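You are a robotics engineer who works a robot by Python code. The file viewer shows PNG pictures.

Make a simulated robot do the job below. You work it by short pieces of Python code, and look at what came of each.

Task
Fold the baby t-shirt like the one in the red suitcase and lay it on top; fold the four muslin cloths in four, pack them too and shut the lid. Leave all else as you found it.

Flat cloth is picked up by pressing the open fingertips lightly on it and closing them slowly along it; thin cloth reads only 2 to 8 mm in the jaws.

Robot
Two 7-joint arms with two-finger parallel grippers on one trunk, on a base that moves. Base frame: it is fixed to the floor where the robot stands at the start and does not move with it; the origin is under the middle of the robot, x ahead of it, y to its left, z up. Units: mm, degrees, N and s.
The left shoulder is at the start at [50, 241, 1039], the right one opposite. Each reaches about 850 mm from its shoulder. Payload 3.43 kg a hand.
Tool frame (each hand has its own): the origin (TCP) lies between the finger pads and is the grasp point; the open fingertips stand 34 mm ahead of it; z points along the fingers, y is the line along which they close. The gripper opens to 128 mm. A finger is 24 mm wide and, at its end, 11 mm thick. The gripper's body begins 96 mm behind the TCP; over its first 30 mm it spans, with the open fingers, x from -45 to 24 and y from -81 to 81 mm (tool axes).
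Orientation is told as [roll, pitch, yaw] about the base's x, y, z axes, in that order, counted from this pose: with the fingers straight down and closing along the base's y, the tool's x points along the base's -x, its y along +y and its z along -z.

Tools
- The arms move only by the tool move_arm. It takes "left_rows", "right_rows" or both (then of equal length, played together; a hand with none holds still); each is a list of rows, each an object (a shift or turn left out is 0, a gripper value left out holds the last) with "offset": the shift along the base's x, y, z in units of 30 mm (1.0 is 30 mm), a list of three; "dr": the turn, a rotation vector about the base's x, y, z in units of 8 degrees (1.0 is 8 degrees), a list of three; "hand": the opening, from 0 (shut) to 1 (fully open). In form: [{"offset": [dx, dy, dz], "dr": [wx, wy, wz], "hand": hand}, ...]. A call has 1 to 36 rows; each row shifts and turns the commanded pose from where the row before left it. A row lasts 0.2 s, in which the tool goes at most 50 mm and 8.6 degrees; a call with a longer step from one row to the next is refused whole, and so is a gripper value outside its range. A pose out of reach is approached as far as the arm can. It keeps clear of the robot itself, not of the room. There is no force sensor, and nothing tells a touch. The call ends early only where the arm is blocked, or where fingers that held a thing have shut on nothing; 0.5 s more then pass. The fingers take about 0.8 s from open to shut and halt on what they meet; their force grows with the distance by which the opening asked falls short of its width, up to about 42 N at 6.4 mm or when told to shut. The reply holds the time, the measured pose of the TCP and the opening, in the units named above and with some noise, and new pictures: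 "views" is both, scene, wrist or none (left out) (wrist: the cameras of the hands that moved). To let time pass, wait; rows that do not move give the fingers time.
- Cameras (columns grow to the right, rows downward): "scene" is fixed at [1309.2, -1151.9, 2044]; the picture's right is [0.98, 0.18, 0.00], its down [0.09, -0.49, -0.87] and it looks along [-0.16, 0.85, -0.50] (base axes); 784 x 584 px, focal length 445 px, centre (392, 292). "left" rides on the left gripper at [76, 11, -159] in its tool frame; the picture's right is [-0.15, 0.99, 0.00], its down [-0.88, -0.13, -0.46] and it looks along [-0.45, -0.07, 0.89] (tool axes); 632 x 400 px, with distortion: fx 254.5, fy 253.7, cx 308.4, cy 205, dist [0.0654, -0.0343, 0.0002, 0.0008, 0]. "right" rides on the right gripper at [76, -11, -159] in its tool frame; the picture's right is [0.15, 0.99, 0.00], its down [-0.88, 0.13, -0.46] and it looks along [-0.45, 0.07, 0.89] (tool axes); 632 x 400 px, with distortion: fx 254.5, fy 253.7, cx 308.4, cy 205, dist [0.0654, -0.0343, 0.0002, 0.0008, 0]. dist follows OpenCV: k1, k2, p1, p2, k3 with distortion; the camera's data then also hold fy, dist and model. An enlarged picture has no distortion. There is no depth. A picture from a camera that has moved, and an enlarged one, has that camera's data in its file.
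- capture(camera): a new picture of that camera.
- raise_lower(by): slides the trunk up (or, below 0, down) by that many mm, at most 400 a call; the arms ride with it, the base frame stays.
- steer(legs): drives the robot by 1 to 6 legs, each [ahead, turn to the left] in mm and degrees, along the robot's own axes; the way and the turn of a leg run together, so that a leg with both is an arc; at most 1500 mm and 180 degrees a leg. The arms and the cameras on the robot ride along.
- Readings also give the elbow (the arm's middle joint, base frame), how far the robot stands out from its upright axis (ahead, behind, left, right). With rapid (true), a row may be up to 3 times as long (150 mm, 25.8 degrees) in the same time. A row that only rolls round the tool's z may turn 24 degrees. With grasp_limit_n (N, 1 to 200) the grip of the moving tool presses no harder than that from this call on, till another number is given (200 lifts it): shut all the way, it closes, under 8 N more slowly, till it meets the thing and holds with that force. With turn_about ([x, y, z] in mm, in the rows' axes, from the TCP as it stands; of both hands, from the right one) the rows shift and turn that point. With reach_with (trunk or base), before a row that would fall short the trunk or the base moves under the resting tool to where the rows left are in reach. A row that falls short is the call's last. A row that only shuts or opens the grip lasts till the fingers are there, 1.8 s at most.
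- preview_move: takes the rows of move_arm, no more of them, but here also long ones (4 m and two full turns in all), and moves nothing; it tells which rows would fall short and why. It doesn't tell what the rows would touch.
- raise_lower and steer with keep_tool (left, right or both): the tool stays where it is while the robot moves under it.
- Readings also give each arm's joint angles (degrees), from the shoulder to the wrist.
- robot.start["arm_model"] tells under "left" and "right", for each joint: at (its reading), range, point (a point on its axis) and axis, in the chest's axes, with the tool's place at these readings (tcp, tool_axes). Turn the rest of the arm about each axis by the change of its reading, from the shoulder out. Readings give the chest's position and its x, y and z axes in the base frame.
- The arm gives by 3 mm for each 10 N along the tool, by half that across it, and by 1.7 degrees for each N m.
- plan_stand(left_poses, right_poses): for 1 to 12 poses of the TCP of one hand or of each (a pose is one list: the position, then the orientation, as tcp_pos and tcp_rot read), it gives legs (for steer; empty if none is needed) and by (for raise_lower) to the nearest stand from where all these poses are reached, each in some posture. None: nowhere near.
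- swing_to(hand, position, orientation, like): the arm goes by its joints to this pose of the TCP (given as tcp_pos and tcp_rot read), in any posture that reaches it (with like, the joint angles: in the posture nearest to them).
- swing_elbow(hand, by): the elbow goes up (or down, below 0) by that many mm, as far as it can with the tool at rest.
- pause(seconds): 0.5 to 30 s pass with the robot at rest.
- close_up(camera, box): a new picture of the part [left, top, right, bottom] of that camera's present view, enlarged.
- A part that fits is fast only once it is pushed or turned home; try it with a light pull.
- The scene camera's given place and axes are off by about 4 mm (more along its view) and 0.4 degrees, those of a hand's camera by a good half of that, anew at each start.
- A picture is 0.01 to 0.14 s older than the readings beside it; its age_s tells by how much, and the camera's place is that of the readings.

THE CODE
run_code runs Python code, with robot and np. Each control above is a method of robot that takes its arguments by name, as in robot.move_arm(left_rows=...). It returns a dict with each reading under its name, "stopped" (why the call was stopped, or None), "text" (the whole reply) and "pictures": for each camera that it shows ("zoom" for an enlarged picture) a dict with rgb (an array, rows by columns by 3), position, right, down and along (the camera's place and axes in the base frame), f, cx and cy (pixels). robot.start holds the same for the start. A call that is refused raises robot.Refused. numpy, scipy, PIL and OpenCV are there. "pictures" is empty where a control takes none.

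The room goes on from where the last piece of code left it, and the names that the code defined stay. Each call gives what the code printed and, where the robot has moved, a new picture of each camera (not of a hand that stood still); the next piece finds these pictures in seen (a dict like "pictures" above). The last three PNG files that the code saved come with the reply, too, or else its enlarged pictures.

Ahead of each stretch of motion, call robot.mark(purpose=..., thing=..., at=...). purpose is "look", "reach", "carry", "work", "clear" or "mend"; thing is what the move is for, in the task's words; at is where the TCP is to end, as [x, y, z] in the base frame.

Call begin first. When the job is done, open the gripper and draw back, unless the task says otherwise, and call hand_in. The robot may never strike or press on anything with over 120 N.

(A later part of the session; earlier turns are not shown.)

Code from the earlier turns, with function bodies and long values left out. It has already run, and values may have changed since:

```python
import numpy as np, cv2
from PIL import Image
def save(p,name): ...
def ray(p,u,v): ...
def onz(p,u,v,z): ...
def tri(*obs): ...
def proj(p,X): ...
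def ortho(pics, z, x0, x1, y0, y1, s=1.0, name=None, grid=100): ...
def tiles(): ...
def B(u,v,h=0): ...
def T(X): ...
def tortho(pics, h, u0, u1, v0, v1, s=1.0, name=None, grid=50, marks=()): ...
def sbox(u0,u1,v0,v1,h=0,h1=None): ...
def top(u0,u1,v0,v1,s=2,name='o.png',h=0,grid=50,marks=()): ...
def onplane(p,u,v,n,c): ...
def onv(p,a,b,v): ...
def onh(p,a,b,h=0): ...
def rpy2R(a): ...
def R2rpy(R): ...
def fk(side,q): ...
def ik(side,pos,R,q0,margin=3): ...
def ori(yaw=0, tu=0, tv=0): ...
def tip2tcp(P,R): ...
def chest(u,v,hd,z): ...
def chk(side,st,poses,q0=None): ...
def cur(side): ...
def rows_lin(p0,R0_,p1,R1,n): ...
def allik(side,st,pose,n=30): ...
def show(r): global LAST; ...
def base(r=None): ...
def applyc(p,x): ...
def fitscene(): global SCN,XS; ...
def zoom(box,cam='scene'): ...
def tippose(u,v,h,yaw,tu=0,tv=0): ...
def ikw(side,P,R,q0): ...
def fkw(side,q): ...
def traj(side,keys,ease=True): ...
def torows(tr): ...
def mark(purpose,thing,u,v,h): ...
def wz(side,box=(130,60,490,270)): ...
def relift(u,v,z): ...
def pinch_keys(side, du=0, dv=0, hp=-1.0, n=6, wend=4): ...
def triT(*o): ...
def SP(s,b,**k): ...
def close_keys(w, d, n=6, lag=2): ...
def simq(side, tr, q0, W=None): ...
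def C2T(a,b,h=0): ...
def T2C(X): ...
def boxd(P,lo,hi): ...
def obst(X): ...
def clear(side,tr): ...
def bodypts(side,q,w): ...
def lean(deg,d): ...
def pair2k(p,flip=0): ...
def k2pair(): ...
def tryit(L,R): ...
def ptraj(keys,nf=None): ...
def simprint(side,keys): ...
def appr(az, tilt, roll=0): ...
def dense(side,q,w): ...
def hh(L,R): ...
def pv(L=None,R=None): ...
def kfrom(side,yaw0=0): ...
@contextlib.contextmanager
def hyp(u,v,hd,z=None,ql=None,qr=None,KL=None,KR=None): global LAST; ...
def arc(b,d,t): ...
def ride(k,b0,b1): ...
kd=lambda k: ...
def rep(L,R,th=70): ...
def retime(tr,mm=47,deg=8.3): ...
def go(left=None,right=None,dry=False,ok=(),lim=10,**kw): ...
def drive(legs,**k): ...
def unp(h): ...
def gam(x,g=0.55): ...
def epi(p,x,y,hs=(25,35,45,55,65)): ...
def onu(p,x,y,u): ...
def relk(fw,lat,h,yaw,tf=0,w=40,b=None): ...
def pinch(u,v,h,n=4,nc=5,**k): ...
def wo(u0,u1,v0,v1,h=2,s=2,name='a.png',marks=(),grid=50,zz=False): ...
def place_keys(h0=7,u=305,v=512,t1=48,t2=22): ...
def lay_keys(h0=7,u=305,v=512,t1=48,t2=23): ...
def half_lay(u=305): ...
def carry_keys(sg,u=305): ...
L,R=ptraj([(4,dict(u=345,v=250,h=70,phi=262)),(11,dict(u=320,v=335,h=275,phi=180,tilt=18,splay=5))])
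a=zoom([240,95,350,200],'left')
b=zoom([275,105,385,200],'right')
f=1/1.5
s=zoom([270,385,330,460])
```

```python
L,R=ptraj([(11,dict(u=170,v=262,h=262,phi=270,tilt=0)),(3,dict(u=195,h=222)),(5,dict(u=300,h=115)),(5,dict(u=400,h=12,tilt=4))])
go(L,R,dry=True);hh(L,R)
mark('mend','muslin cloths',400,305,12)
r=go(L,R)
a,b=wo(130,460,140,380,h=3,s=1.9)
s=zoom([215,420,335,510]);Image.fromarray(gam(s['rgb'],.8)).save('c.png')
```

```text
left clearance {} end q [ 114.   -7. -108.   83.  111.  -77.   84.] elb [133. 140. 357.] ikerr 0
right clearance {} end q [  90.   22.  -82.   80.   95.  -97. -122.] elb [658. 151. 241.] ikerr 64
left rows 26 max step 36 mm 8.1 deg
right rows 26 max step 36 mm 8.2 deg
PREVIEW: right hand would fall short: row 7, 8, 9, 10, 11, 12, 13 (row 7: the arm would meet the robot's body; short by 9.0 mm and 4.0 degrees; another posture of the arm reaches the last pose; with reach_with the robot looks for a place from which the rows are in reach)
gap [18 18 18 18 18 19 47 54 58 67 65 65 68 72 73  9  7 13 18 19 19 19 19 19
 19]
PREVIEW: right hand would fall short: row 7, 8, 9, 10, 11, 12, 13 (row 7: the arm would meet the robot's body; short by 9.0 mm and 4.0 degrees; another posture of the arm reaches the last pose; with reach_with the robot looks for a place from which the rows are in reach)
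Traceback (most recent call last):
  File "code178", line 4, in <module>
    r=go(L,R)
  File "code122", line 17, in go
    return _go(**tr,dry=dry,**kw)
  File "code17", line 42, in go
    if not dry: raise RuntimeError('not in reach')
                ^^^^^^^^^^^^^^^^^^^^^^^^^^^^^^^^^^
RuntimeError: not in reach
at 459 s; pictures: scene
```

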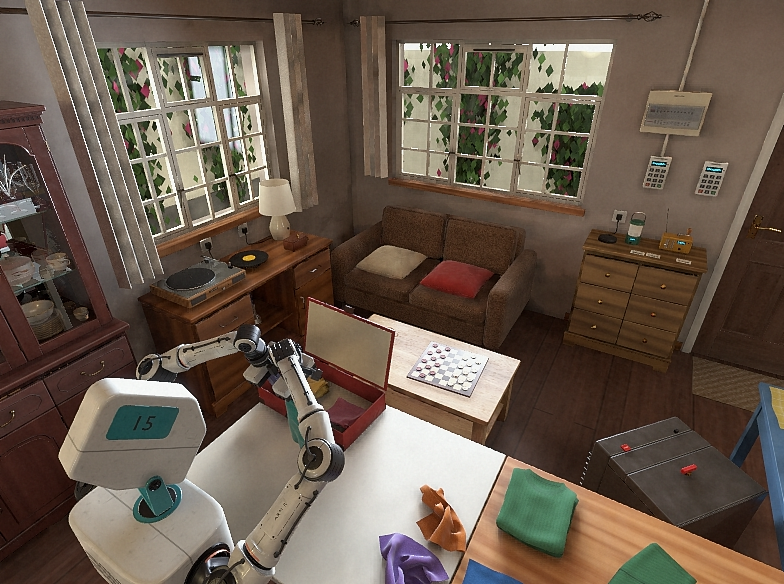

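```python
L,R=ptraj([(11,dict(u=208,v=232,h=262,phi=268,tilt=0)),(3,dict(u=232,h=222,phi=270)),(5,dict(u=336,h=115)),(5,dict(u=436,h=12,tilt=2))])
go(L,R,dry=True);hh(L,R)
```

```text
left clearance {} end q [ 116.  -12. -108.   84.  114.  -73.   88.] elb [159. 129. 366.] ikerr 0
right clearance {} end q [ 105.   29. -104.   90.  109.  -85. -121.] elb [692. 129. 309.] ikerr 25
left rows 26 max step 35 mm 8.0 deg
right rows 26 max step 35 mm 8.1 deg
PREVIEW: right hand would fall short: row 9, 10, 11, 12 (row 9: the arm would meet the robot's body; short by 13.0 mm and 6.0 degrees; another posture of the arm reaches the last pose; with reach_with the robot looks for a place from which the rows are in reach)
gap [18 18 18 18 18 19 19 19 15 10  7  6  4  3  5 17 19 19 19 19 19 19 19 19
 19]
at 459 s; pictures: scene
```

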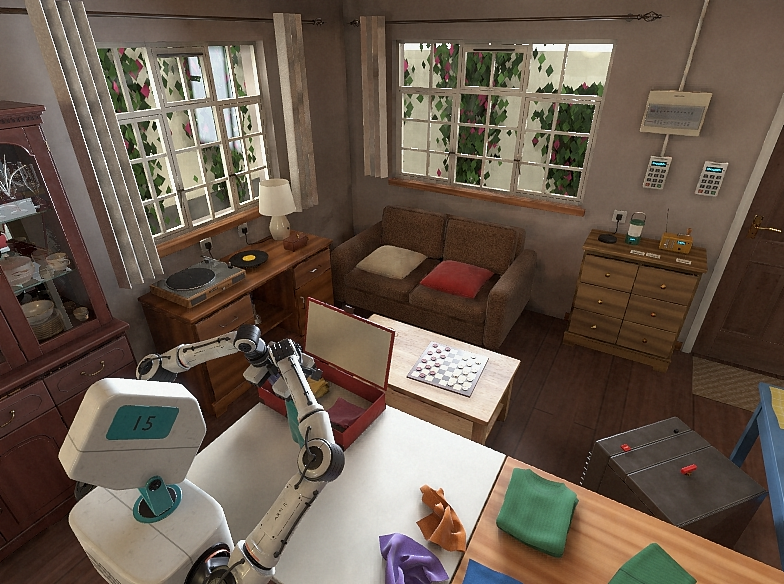

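```python
L,R=ptraj([(11,dict(u=208,v=240,h=262,phi=268,tilt=16)),(3,dict(u=232,h=222,phi=270,tilt=15)),(5,dict(u=336,h=115,tilt=9)),(5,dict(u=436,h=12,tilt=2))])
hh(L,R)
mark('mend','muslin cloths',436,283,12)
r=go(L,R)
a,b=wo(160,490,120,360,h=3,s=1.9)
s=zoom([215,420,355,530]);Image.fromarray(gam(s['rgb'],.8)).save('c.png')
```

```text
gap [18 18 18 18 18 18 18 18 18 18 18 18 18 18 18 18 18 18 18 19 19 19 19 19
 19]
t 465.7 stopped None
  l tip [436.7 196.7  12.1] w 2.3 elb [169. 119. 380.] q [ 120  -14 -113   82  120  -70   85]
  r tip [435.8 282.8  12.1] w 2.3 elb [694. 134. 272.] q [  97   29  -92   88  101  -92 -121]
  err l [ 0.7 -0.3  0.1  0.2 -0.2  0.1]
  err r [-0.2 -0.2  0.1 -0.2 -0.3  0. ]
at 466 s; pictures: scene, right, left, a.png, c.png
```

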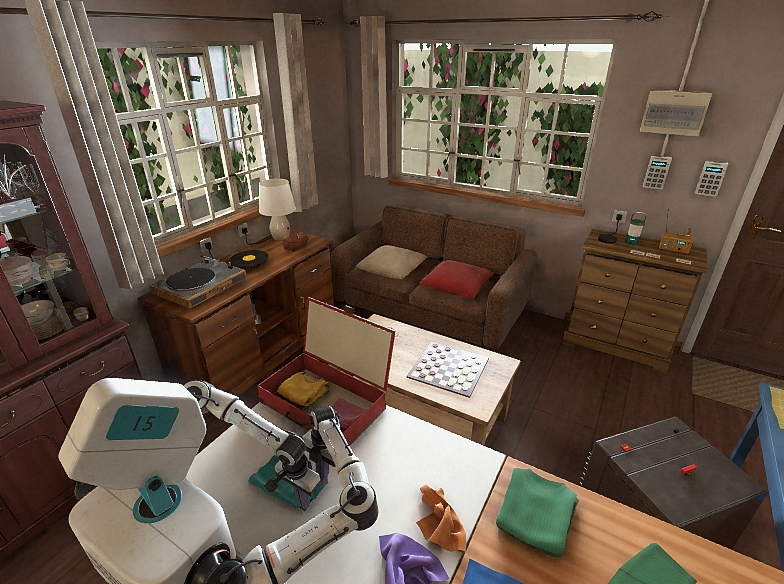

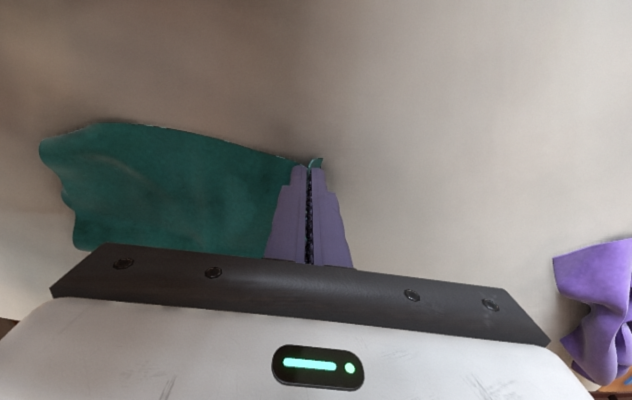

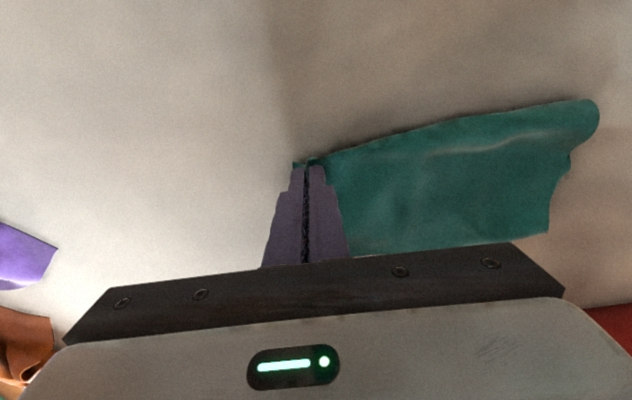

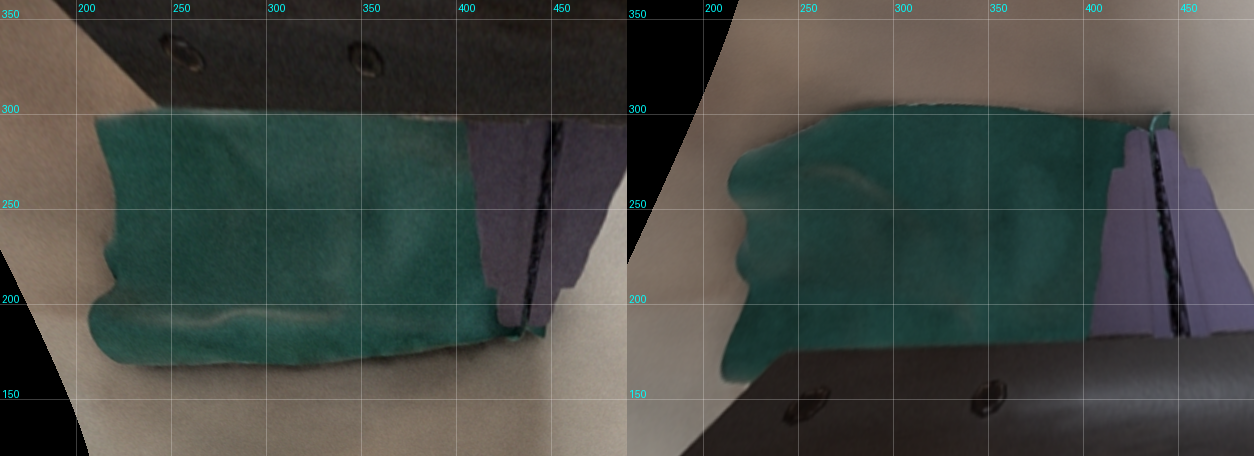

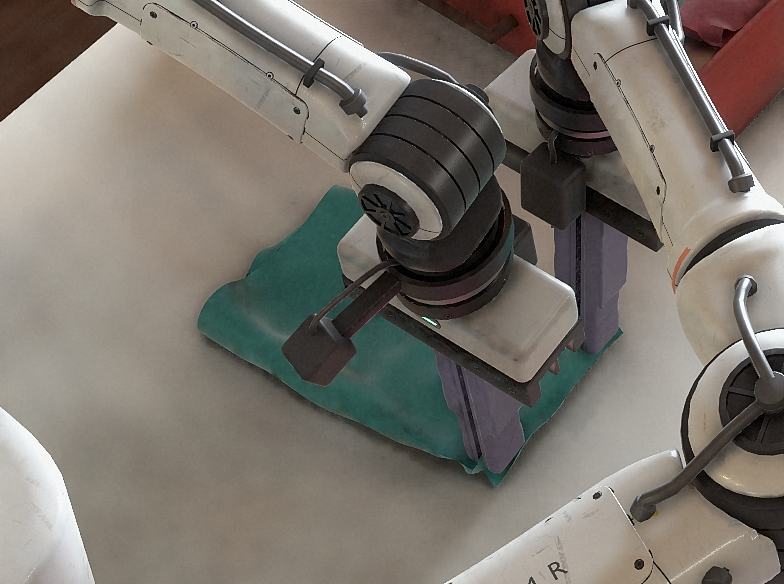

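```python
Lk=[(1,dict(h=8)),(2,dict(w=30,du=8)),(1,dict(dh=1)),(3,dict(u=420,v=185,h=50,tv=8)),(8,dict(u=225,v=270,h=75,yaw=20,tu=0,tv=0))]
hh(Lk,[(1,dict(du=0))])
r=go(Lk)
a=zoom([170,70,450,250],'left');b=zoom([20,105,180,260],'right')
Image.fromarray(gam(np.vstack([a['rgb'],b['rgb']]),.6)).save('b.png')
s=zoom([235,440,345,525]);Image.fromarray(gam(s['rgb'],.8)).save('c.png')
```

```text
gap [19 19 20 20 20 25 36 42 38 33 33 30 38 55 75 87]
t 469.8 stopped None
  l tip [226.  270.1  74.8] w 29.9 elb [-33. 119. 365.] q [ 116   24 -107   92  114  -85   -7]
  r tip [436.  283.   12.1] w 2.3 elb [694. 134. 273.] q [  97   29  -92   88  101  -92 -121]
  err l [ 1.   0.1 -0.2  0.1 -0.1 -0. ]
at 470 s; pictures: scene, left, b.png, c.png
```

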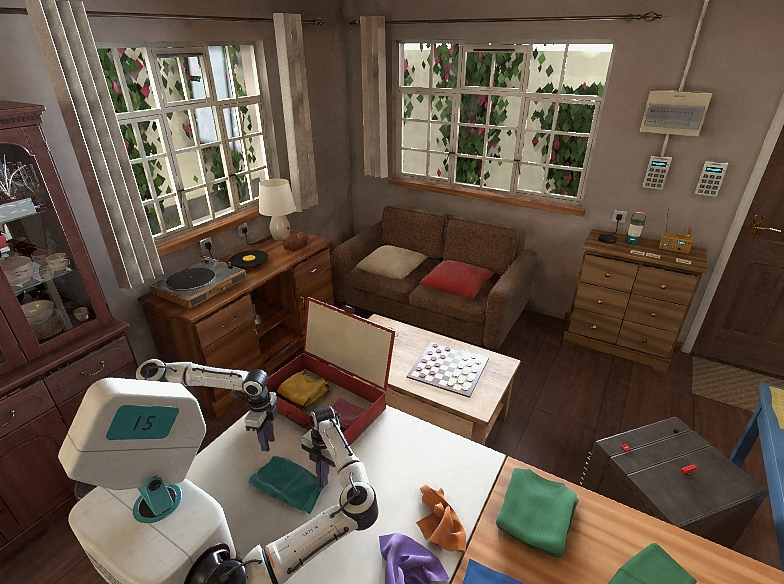

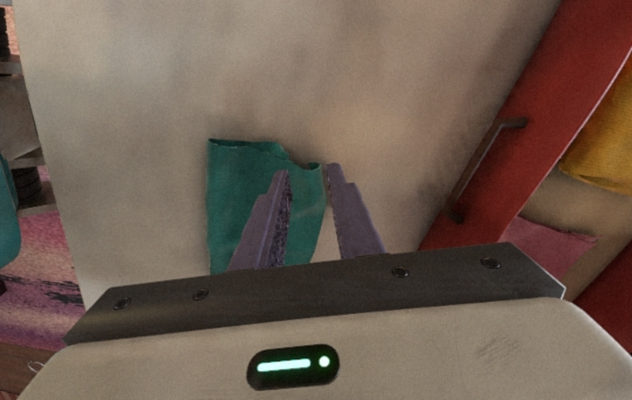

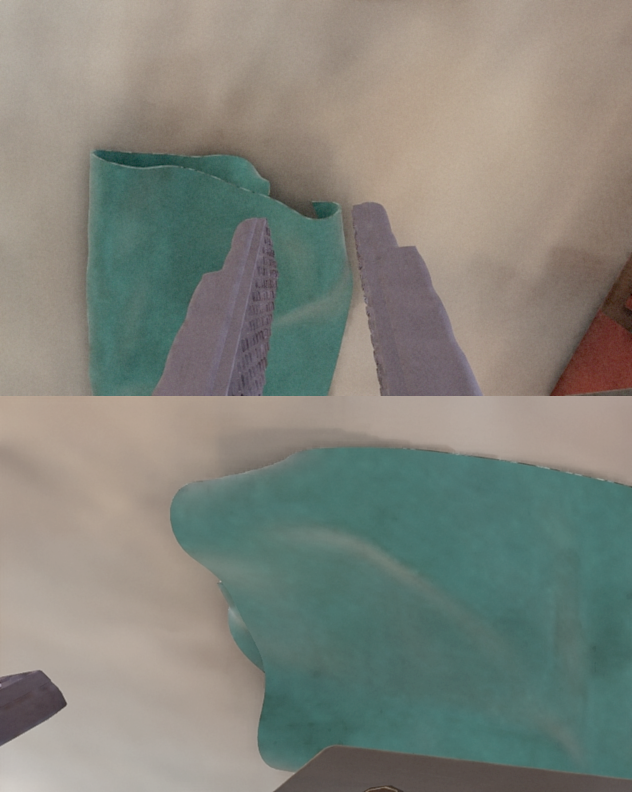

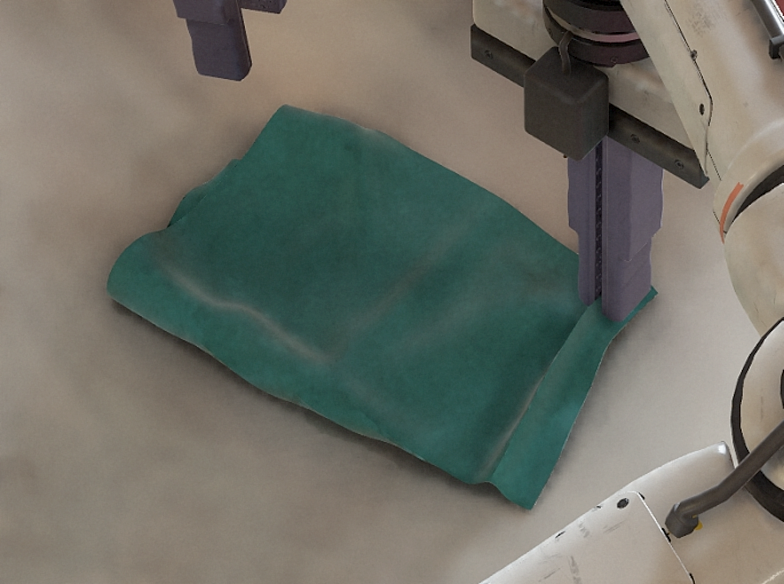

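```python
a=zoom([265,135,345,190],'left');Image.fromarray(gam(a['rgb'],.6)).save('b.png')
tortho(a,2,190,270,210,310,7,'a.png',grid=10)
print([onh(s,283,105,h).round() for h in (5,15,25)])
```

```text
[array([221., 290.,   5.]), array([228., 285.,  15.]), array([236., 279.,  25.])]
at 470 s; pictures: b.png, a.png
```

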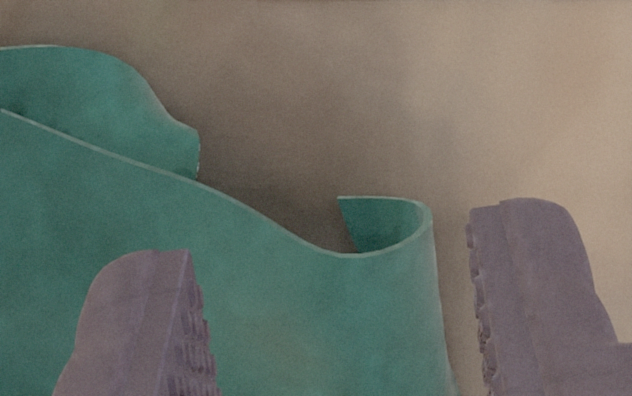

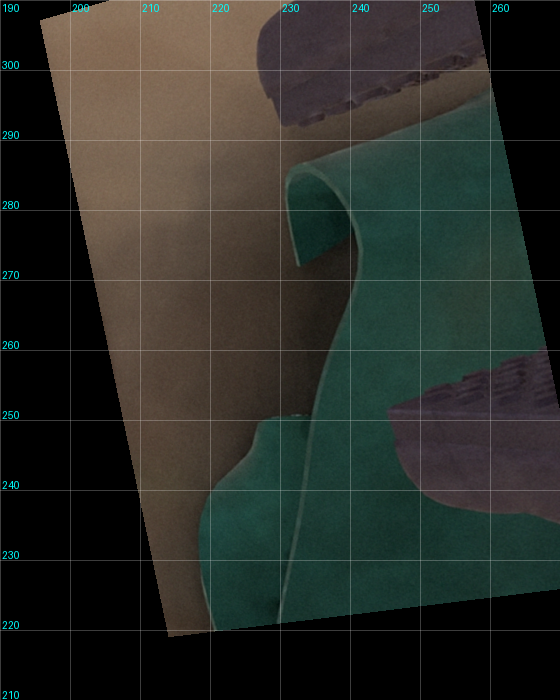

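```python
Lk=[(3,dict(u=241,v=280,h=30,w=32)),(3,dict(h=2)),(4,dict(w=0)),(2,dict(dh=.1))]
r=go(Lk)
assert r['left_gripper_width']>1
Lk=[(4,dict(u=238,v=262,h=70,yaw=16)),(8,dict(u=232,v=135,h=255,yaw=5))]
Rk=[(4,dict(u=434,v=265,h=72)),(8,dict(u=430,v=138,h=255,tu=0,tv=0))]
hh(Lk,Rk)
r=go(Lk,Rk)
a=zoom([180,70,460,270],'left');b=zoom([100,70,420,270],'right')
Image.fromarray(gam(np.vstack([a['rgb'],b['rgb']]),.8)).save('b.png')
s=zoom([190,390,350,530]);Image.fromarray(gam(s['rgb'],.8)).save('c.png')
```

```text
t 473.5 stopped None
  l tip [242.4 279.7   2.8] w 2.9 elb [-16. 138. 333.] q [ 110   21 -110   92  108  -77   -5]
  r tip [435.7 282.9  12.2] w 2.3 elb [694. 134. 272.] q [  97   29  -92   88  101  -92 -121]
  err l [ 1.4 -0.3  0.7 -0.  -0.   0.1]
gap [68 68 69 69 69 70 70 70 70 70 70 70 70]
t 476.3 stopped None
  l tip [233.1 133.9 254.8] w 2.9 elb [-47.  55. 444.] q [ 136   27  -90   99  134 -103   -8]
  r tip [429.3 137.7 255.6] w 2.3 elb [702.  66. 420.] q [ 130   31  -83  100  131 -108 -102]
  err l [ 1.1 -1.1 -0.2 -0.   0.2  0. ]
  err r [-0.7 -0.3  0.6 -0.2 -0.1  0.1]
at 477 s; pictures: scene, right, left, b.png, c.png
```

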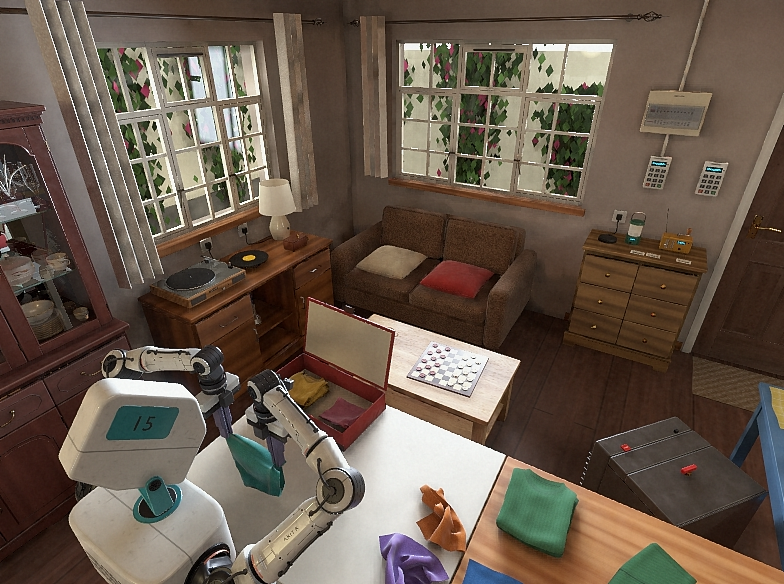

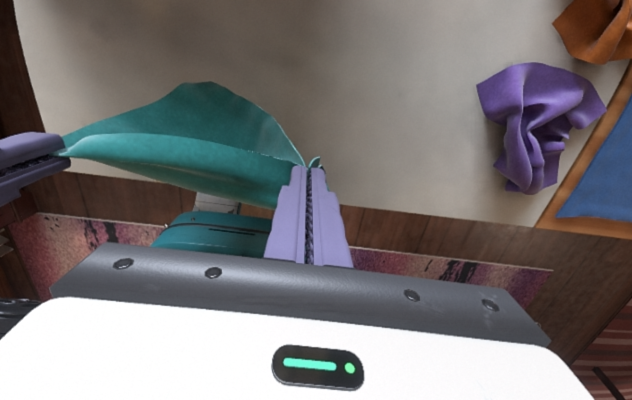

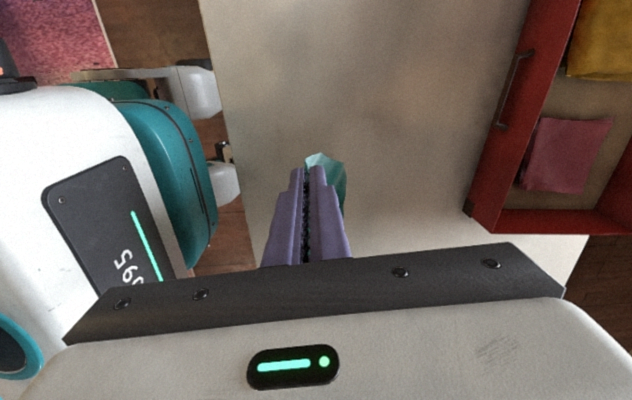

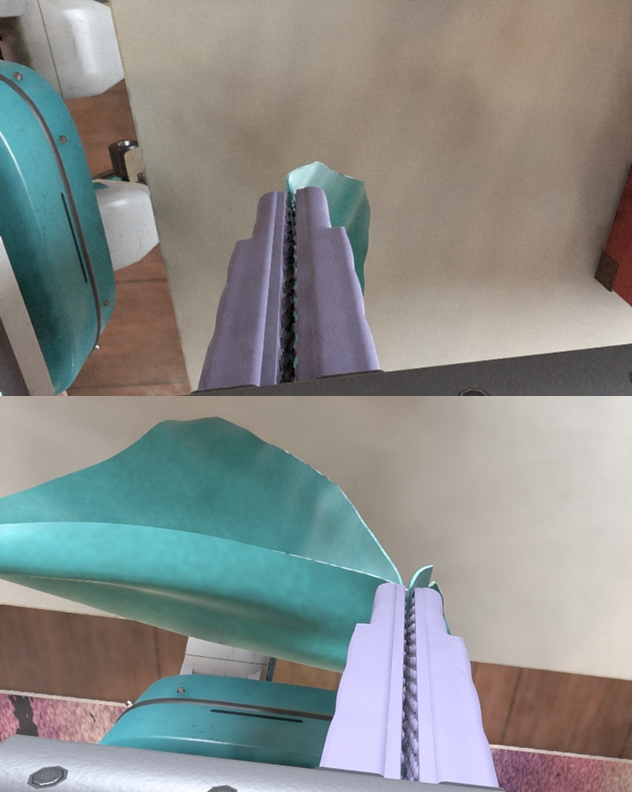

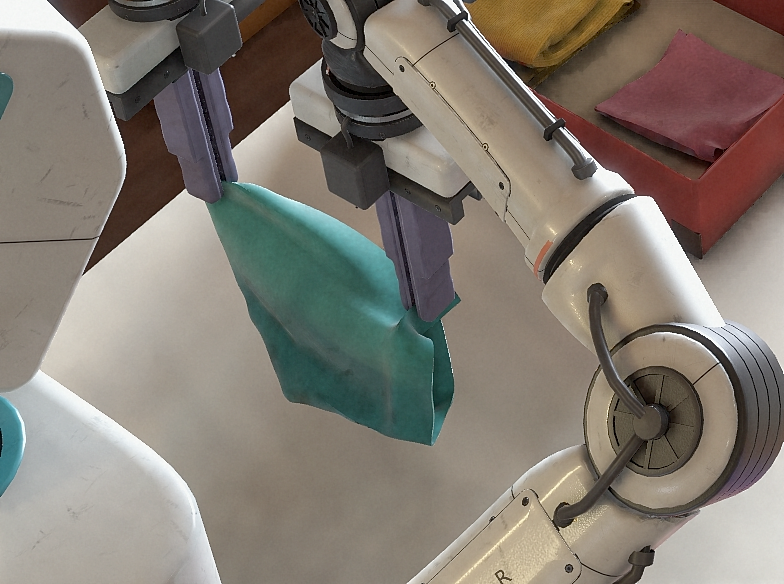

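```python
b=zoom([130,60,330,200],'right');Image.fromarray(gam(b['rgb'],.8)).save('b.png')
p=robot.capture(camera='right')['pictures']['right']
for h in (150,120,100,80,60,40,20):
    X=onh(p,196,84,h);print(X.round(),np.linalg.norm(X-[430,138,255]).round(),np.linalg.norm(X-[233,134,255]).round())
```

```text
[305. 187. 150.] 171.0 138.0
[293. 185. 120.] 198.0 156.0
[286. 183. 100.] 217.0 171.0
[278. 181.  80.] 236.0 187.0
[270. 179.  60.] 255.0 204.0
[262. 177.  40.] 275.0 221.0
[255. 175.  20.] 296.0 240.0
at 477 s; pictures: b.png
```

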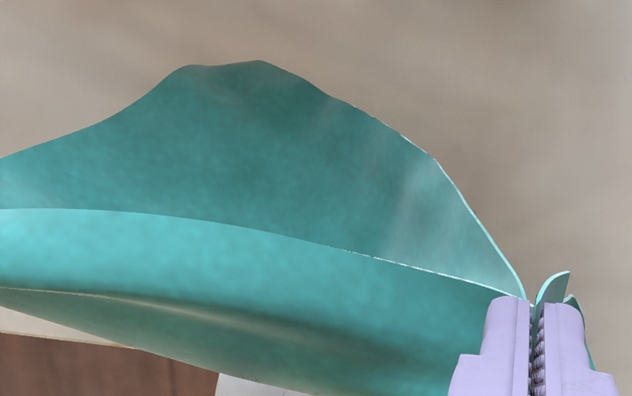

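```python
Lk=[(3,dict(u=245,v=150,h=200)),(6,dict(u=272,v=290,h=70)),(3,dict(v=315,h=50)),(3,dict(du=0)),(5,dict(u=205,v=322,h=28))]
Rk=[(3,dict(u=441,v=152,h=185)),(6,dict(u=464,v=285,h=40)),(3,dict(u=465,v=305,h=8)),(3,dict(w=36,du=10)),(2,dict(h=35,du=0)),(3,dict(h=60,du=-25))]
hh(Lk,Rk)
r=go(Lk,Rk)
a,b=wo(160,520,130,380,h=2,s=1.7)
b=zoom([150,90,400,250],'right');Image.fromarray(gam(b['rgb'],.7)).save('b.png')
s=zoom([235,430,365,530]);Image.fromarray(gam(s['rgb'],.8)).save('c.png')
```

```text
gap [ 70  70  69  68  67  66  65  64  64  65  65  65  66  69  73  76  82  97
 110 115 117]
t 482.1 stopped None
  l tip [205.8 321.8  27.5] w 2.9 elb [-28. 136. 329.] q [ 109   24 -108   82  109  -83  -30]
  r tip [449.8 305.5  59.6] w 35.7 elb [690. 128. 318.] q [ 106   28  -97   87  104  -92 -122]
  err l [ 0.8 -0.2 -0.5  0.   0.  -0.1]
  err r [-0.2  0.5 -0.4 -0.2  0.3 -0. ]
at 482 s; pictures: scene, right, left, a.png, b.png, c.png
```

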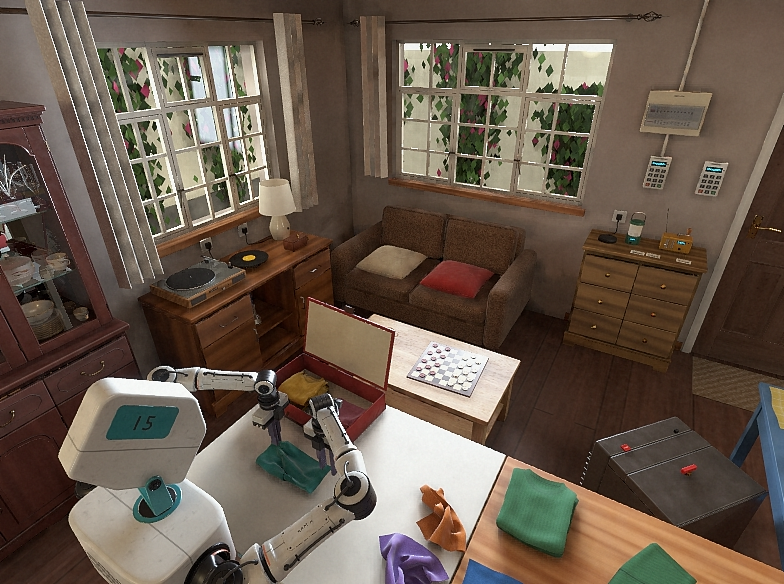

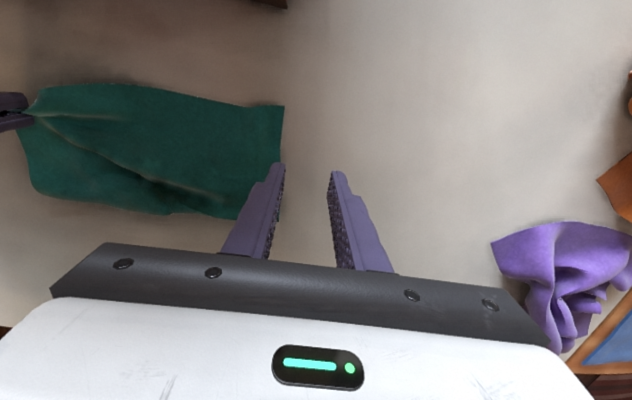

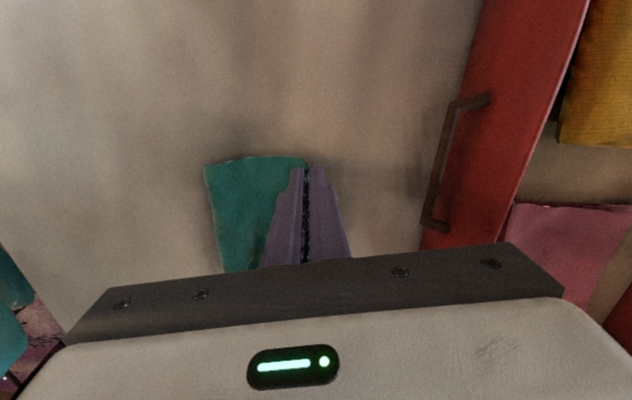

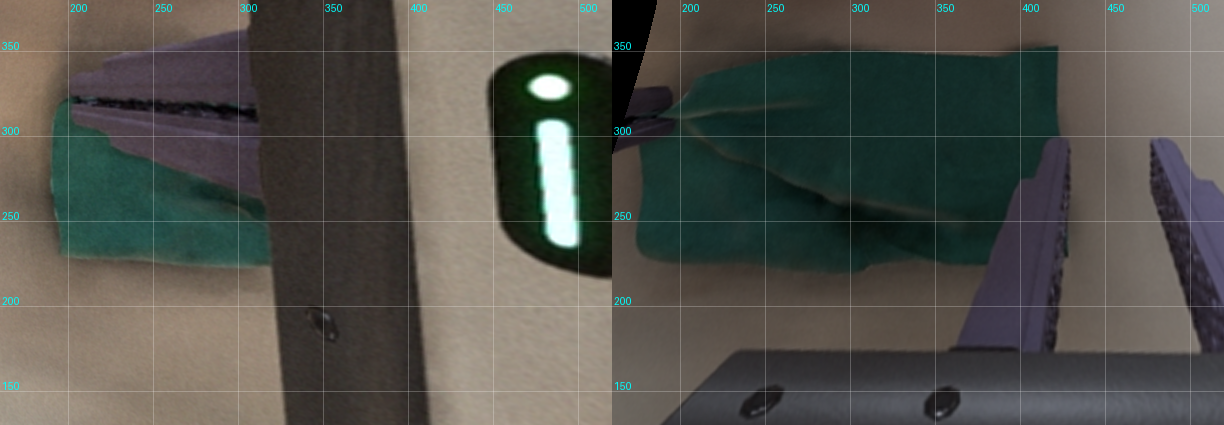

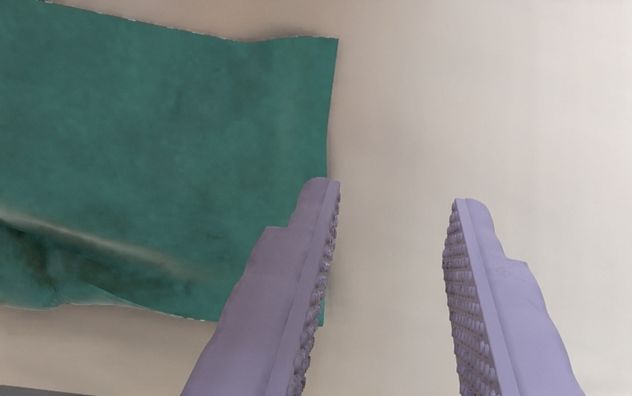

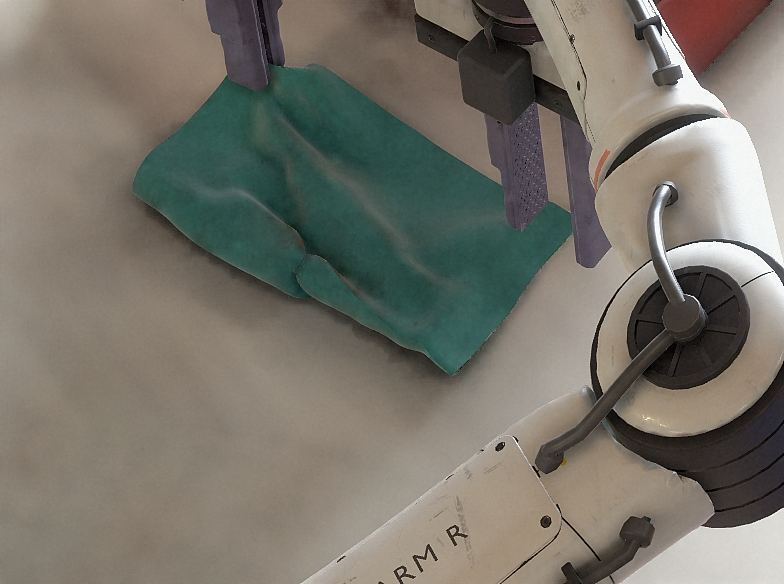

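```python
Lk=[(5,dict(u=225,v=300,h=150,yaw=0)),(7,dict(u=270,v=265,h=345,tv=10))]
Rk=[(4,dict(u=490,v=290,h=75,yaw=255)),(8,dict(u=490,v=265,h=100,yaw=195,tu=-25,w=40))]
go(Lk,Rk,dry=True);hh(Lk,Rk)
r=go(Lk,Rk)
b=robot.capture(camera='right')['pictures']['right']
s=zoom([215,380,365,520]);Image.fromarray(gam(s['rgb'],.8)).save('c.png')
```

```text
left clearance {} end q [ 137.    8.  -93.   59.  122. -110.  -35.] elb [ 52.  67. 468.] ikerr 0
right clearance {} end q [108.  54. -96. 100. 120. -80. -60.] elb [801.  42. 301.] ikerr 0
left rows 13 max step 30 mm 1.7 deg
right rows 13 max step 14 mm 8.2 deg
PREVIEW: every row is in reach
gap [117 124 133 140 141 141 150 168 189 206 224 235 242]
t 485.2 stopped None
  l tip [270.9 264.2 344.5] w 2.6 elb [ 53.  67. 468.] q [ 137    8  -93   59  122 -110  -35]
  r tip [490.4 265.4  99.2] w 38.9 elb [800.  43. 302.] q [109  54 -96  99 120 -80 -60]
  err l [ 0.9 -0.8 -0.5 -0.1 -0.2  0. ]
  err r [ 0.4  0.4 -0.8 -0.2  0.2 -0.2]
at 486 s; pictures: scene, right, left, c.png
```

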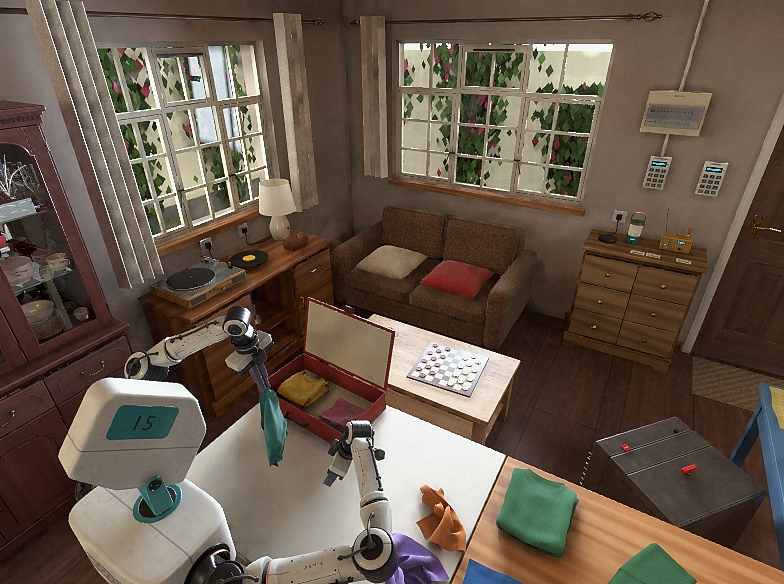

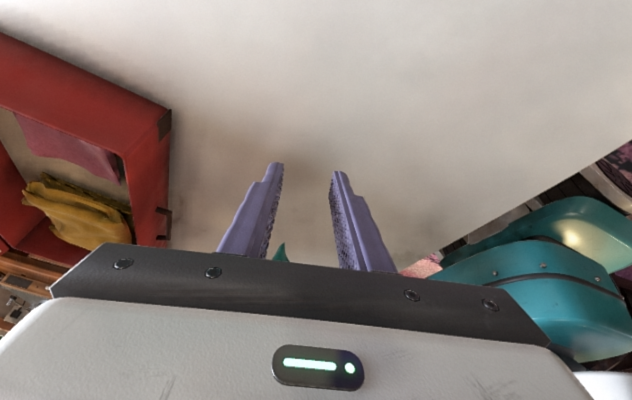

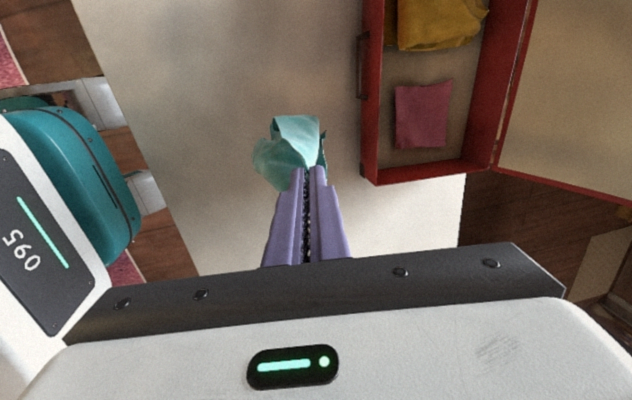

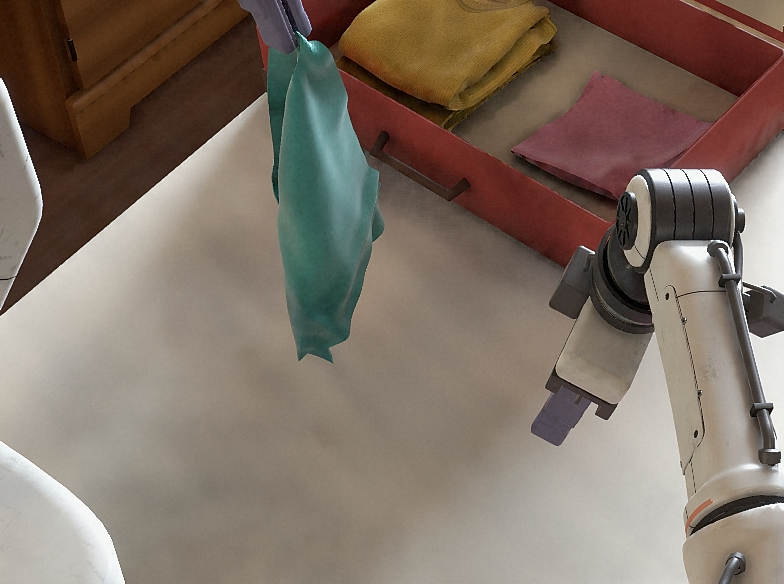

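```python
s=zoom([255,425,300,475]);Image.fromarray(gam(s['rgb'],.8)).save('c.png')
b=zoom([250,215,320,270],'right');a=zoom([240,100,360,200],'left');Image.fromarray(gam(np.vstack([a['rgb'],b['rgb']]),1.0)).save('b.png')
s0=zoom([215,380,365,520])
for xy in ((300,360),(333,362),(383,226),(378,170)):
    print(xy,[onh(s0,*xy,h).round() for h in (20,60,110,160)])
```

```text
(300, 360) [array([246., 238.,  20.]), array([274., 218.,  60.]), array([310., 192., 110.]), array([345., 166., 160.])]
(333, 362) [array([270., 250.,  20.]), array([297., 229.,  60.]), array([331., 203., 110.]), array([366., 176., 160.])]
(383, 226) [array([208., 375.,  20.]), array([238., 349.,  60.]), array([274., 318., 110.]), array([311., 286., 160.])]
(378, 170) [array([161., 421.,  20.]), array([192., 394.,  60.]), array([230., 360., 110.]), array([269., 327., 160.])]
at 488 s; pictures: c.png, b.png
```

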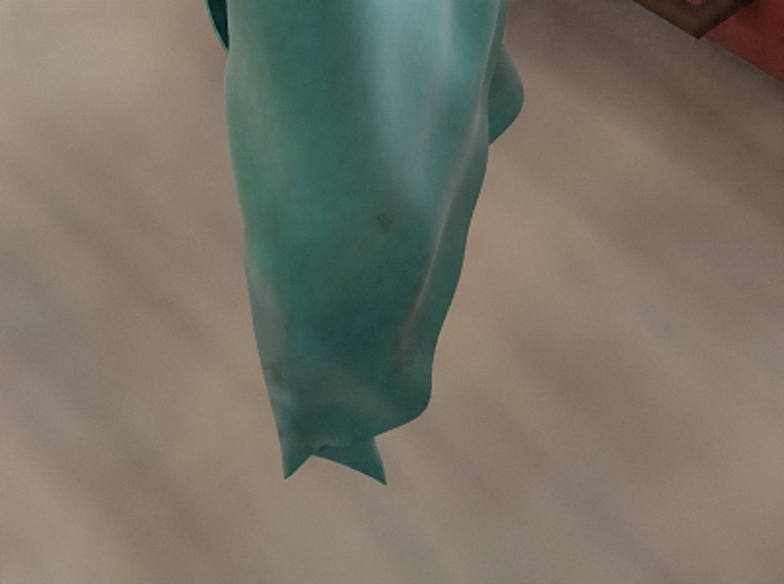

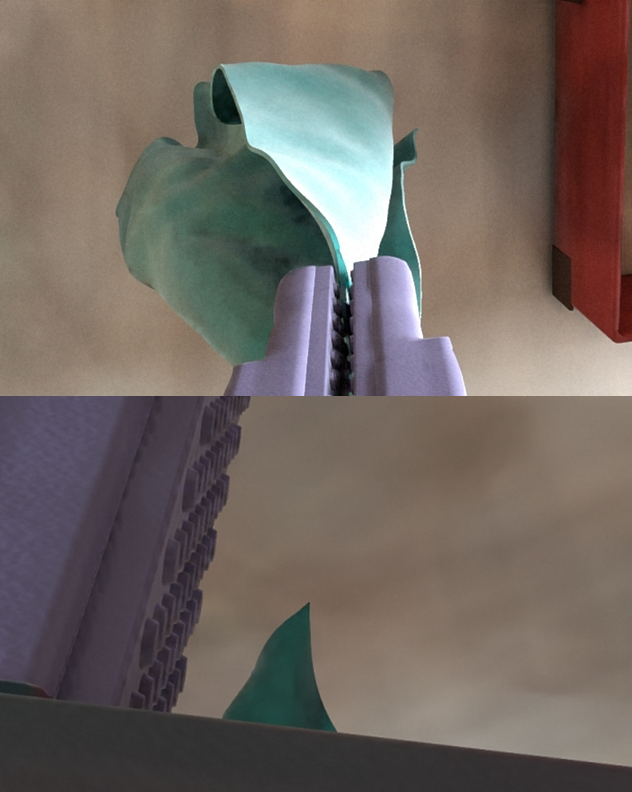

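```python
print(triT((s,386,485),(b,309,603-396)));print(triT((s,286,478),(b,309,603-396)))
print(triT((s,286,478),(a,117,213)));print(triT((s,524,95),(a,416,131)))
s2=zoom([250,385,300,435]);Image.fromarray(gam(s2['rgb'],.8)).save('c.png')
```

```text
(array([292. , 237.3,  46.9]), [1.4, 1.4])
(array([255.7, 232.6,  28. ]), [3.8, 3.8])
(array([298.6, 202.3,  93.7]), [0.5, 0.5])
(array([280.2, 325.9, 116.5]), [6.8, 6.8])
at 488 s; pictures: c.png
```

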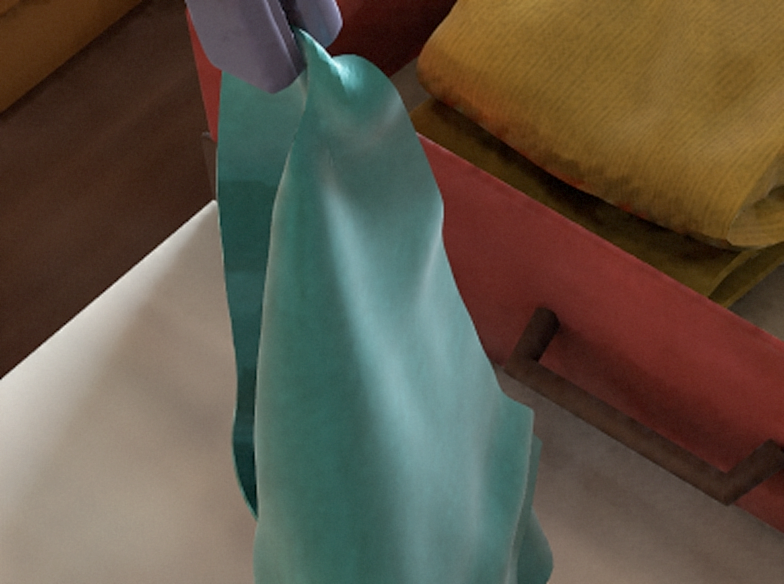

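```python
Lk=[(6,dict(u=405,v=250,h=325,tv=6,tu=8)),(3,dict(u=380,h=280,tu=8)),(5,dict(u=250,v=240,h=150,tu=8,tv=0)),(6,dict(u=115,v=230,h=22,tu=12))]
Rk=[(5,dict(u=590,v=265,h=120,tu=-10,yaw=185)),(6,dict(du=0)),(9,dict(u=400,v=250,h=130,tu=0,yaw=180))]
go(Lk,Rk,dry=True);hh(Lk,Rk)
r=go(Lk,Rk)
a,b=wo(90,470,100,380,h=3,s=1.6)
s=zoom([205,420,345,525]);Image.fromarray(gam(s['rgb'],.8)).save('c.png')
```

```text
left clearance {} end q [ 110.   57. -106.  112.  108.  -77.  -38.] elb [-170.   35.  299.] ikerr 0
right clearance {} end q [119.  24. -99.  92. 117. -92. -24.] elb [667. 113. 380.] ikerr 0
left rows 20 max step 41 mm 2.0 deg
right rows 20 max step 31 mm 5.0 deg
PREVIEW: every row is in reach
gap [242 233 219 204 187 170 161 164 170 178 193 220 238 245 242 236 235 236
 238 240 239]
t 492.1 stopped None
  l tip [115.7 229.7  21.6] w 2.6 elb [-169.   35.  301.] q [ 110   56 -107  112  108  -77  -37]
  r tip [400.3 250.2 129.1] w 38.9 elb [667. 113. 380.] q [ 119   24 -100   91  117  -92  -24]
  err l [ 0.7 -0.3 -0.4  0.  -0.2  0.1]
  err r [ 0.3  0.2 -0.9 -0.   0.  -0.2]
at 492 s; pictures: scene, right, left, a.png, c.png
```

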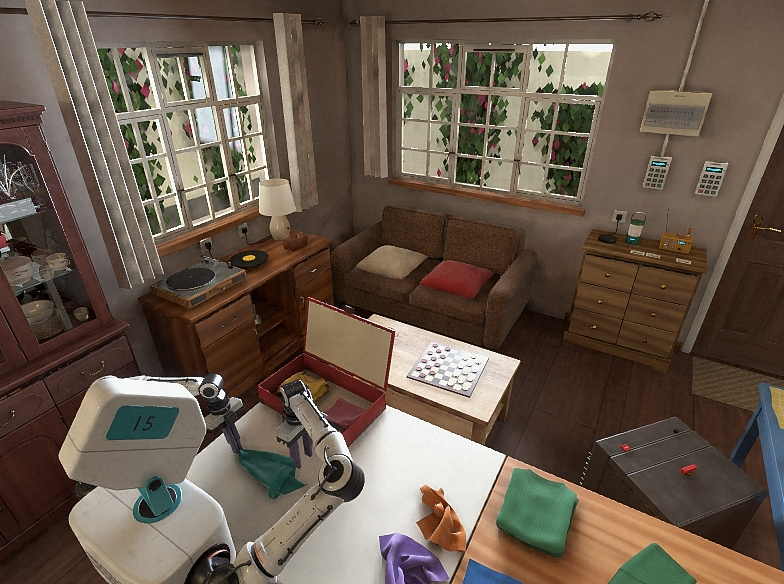

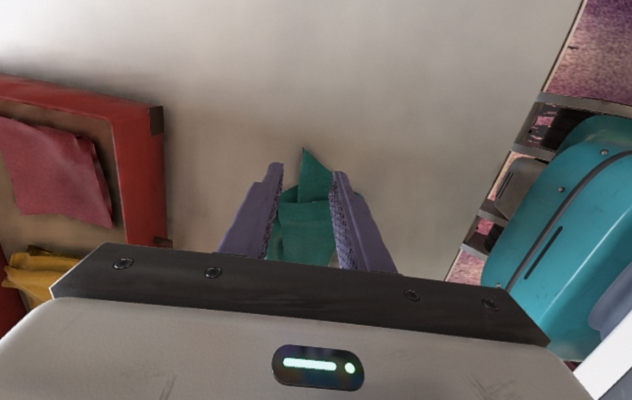

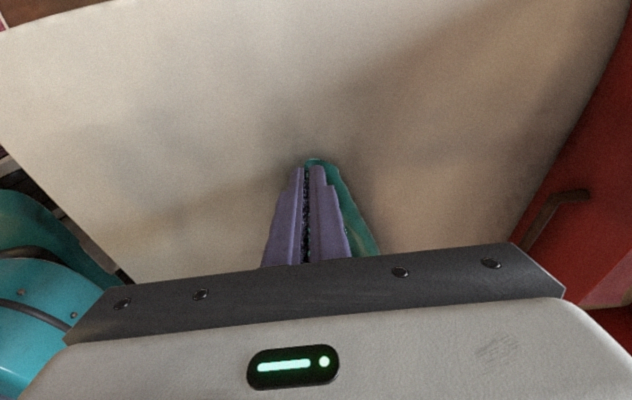

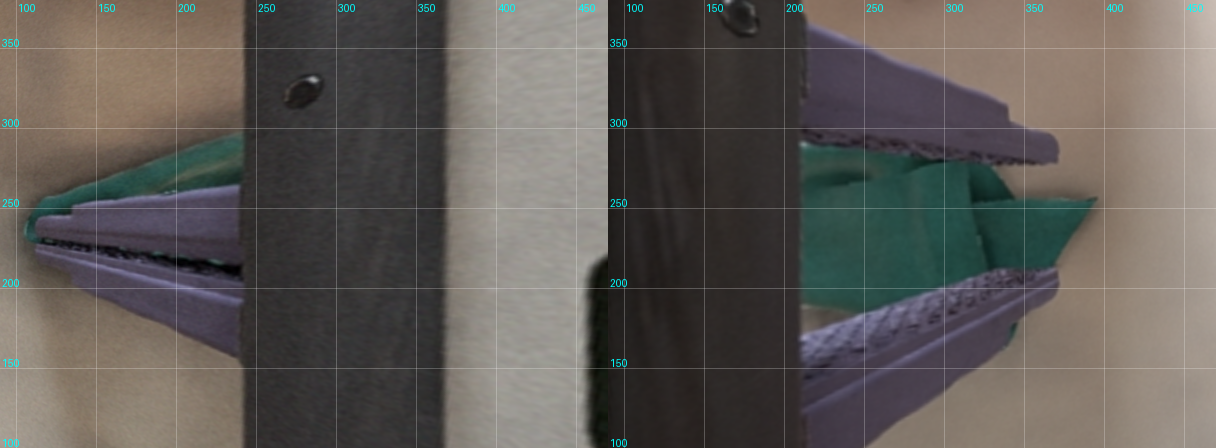

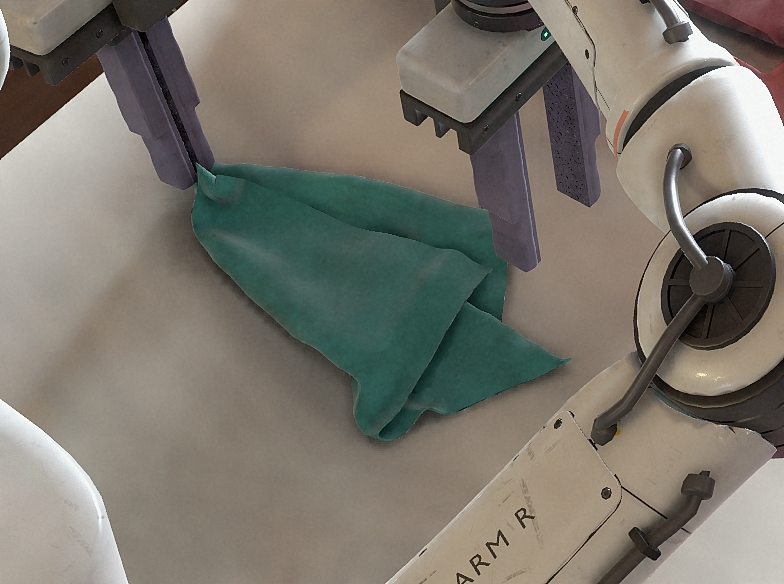

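```python
b=zoom([255,140,375,260],'right');Image.fromarray(gam(b['rgb'],.6)).save('b.png')
s=zoom([268,452,312,490]);Image.fromarray(gam(s['rgb'],.7)).save('c.png')
tortho(s,8,230,420,140,330,4,'a.png',grid=20);Image.fromarray(gam(np.array(Image.open('a.png')),.7)).save('a.png')
```

```text
at 492 s; pictures: b.png, c.png, a.png
```

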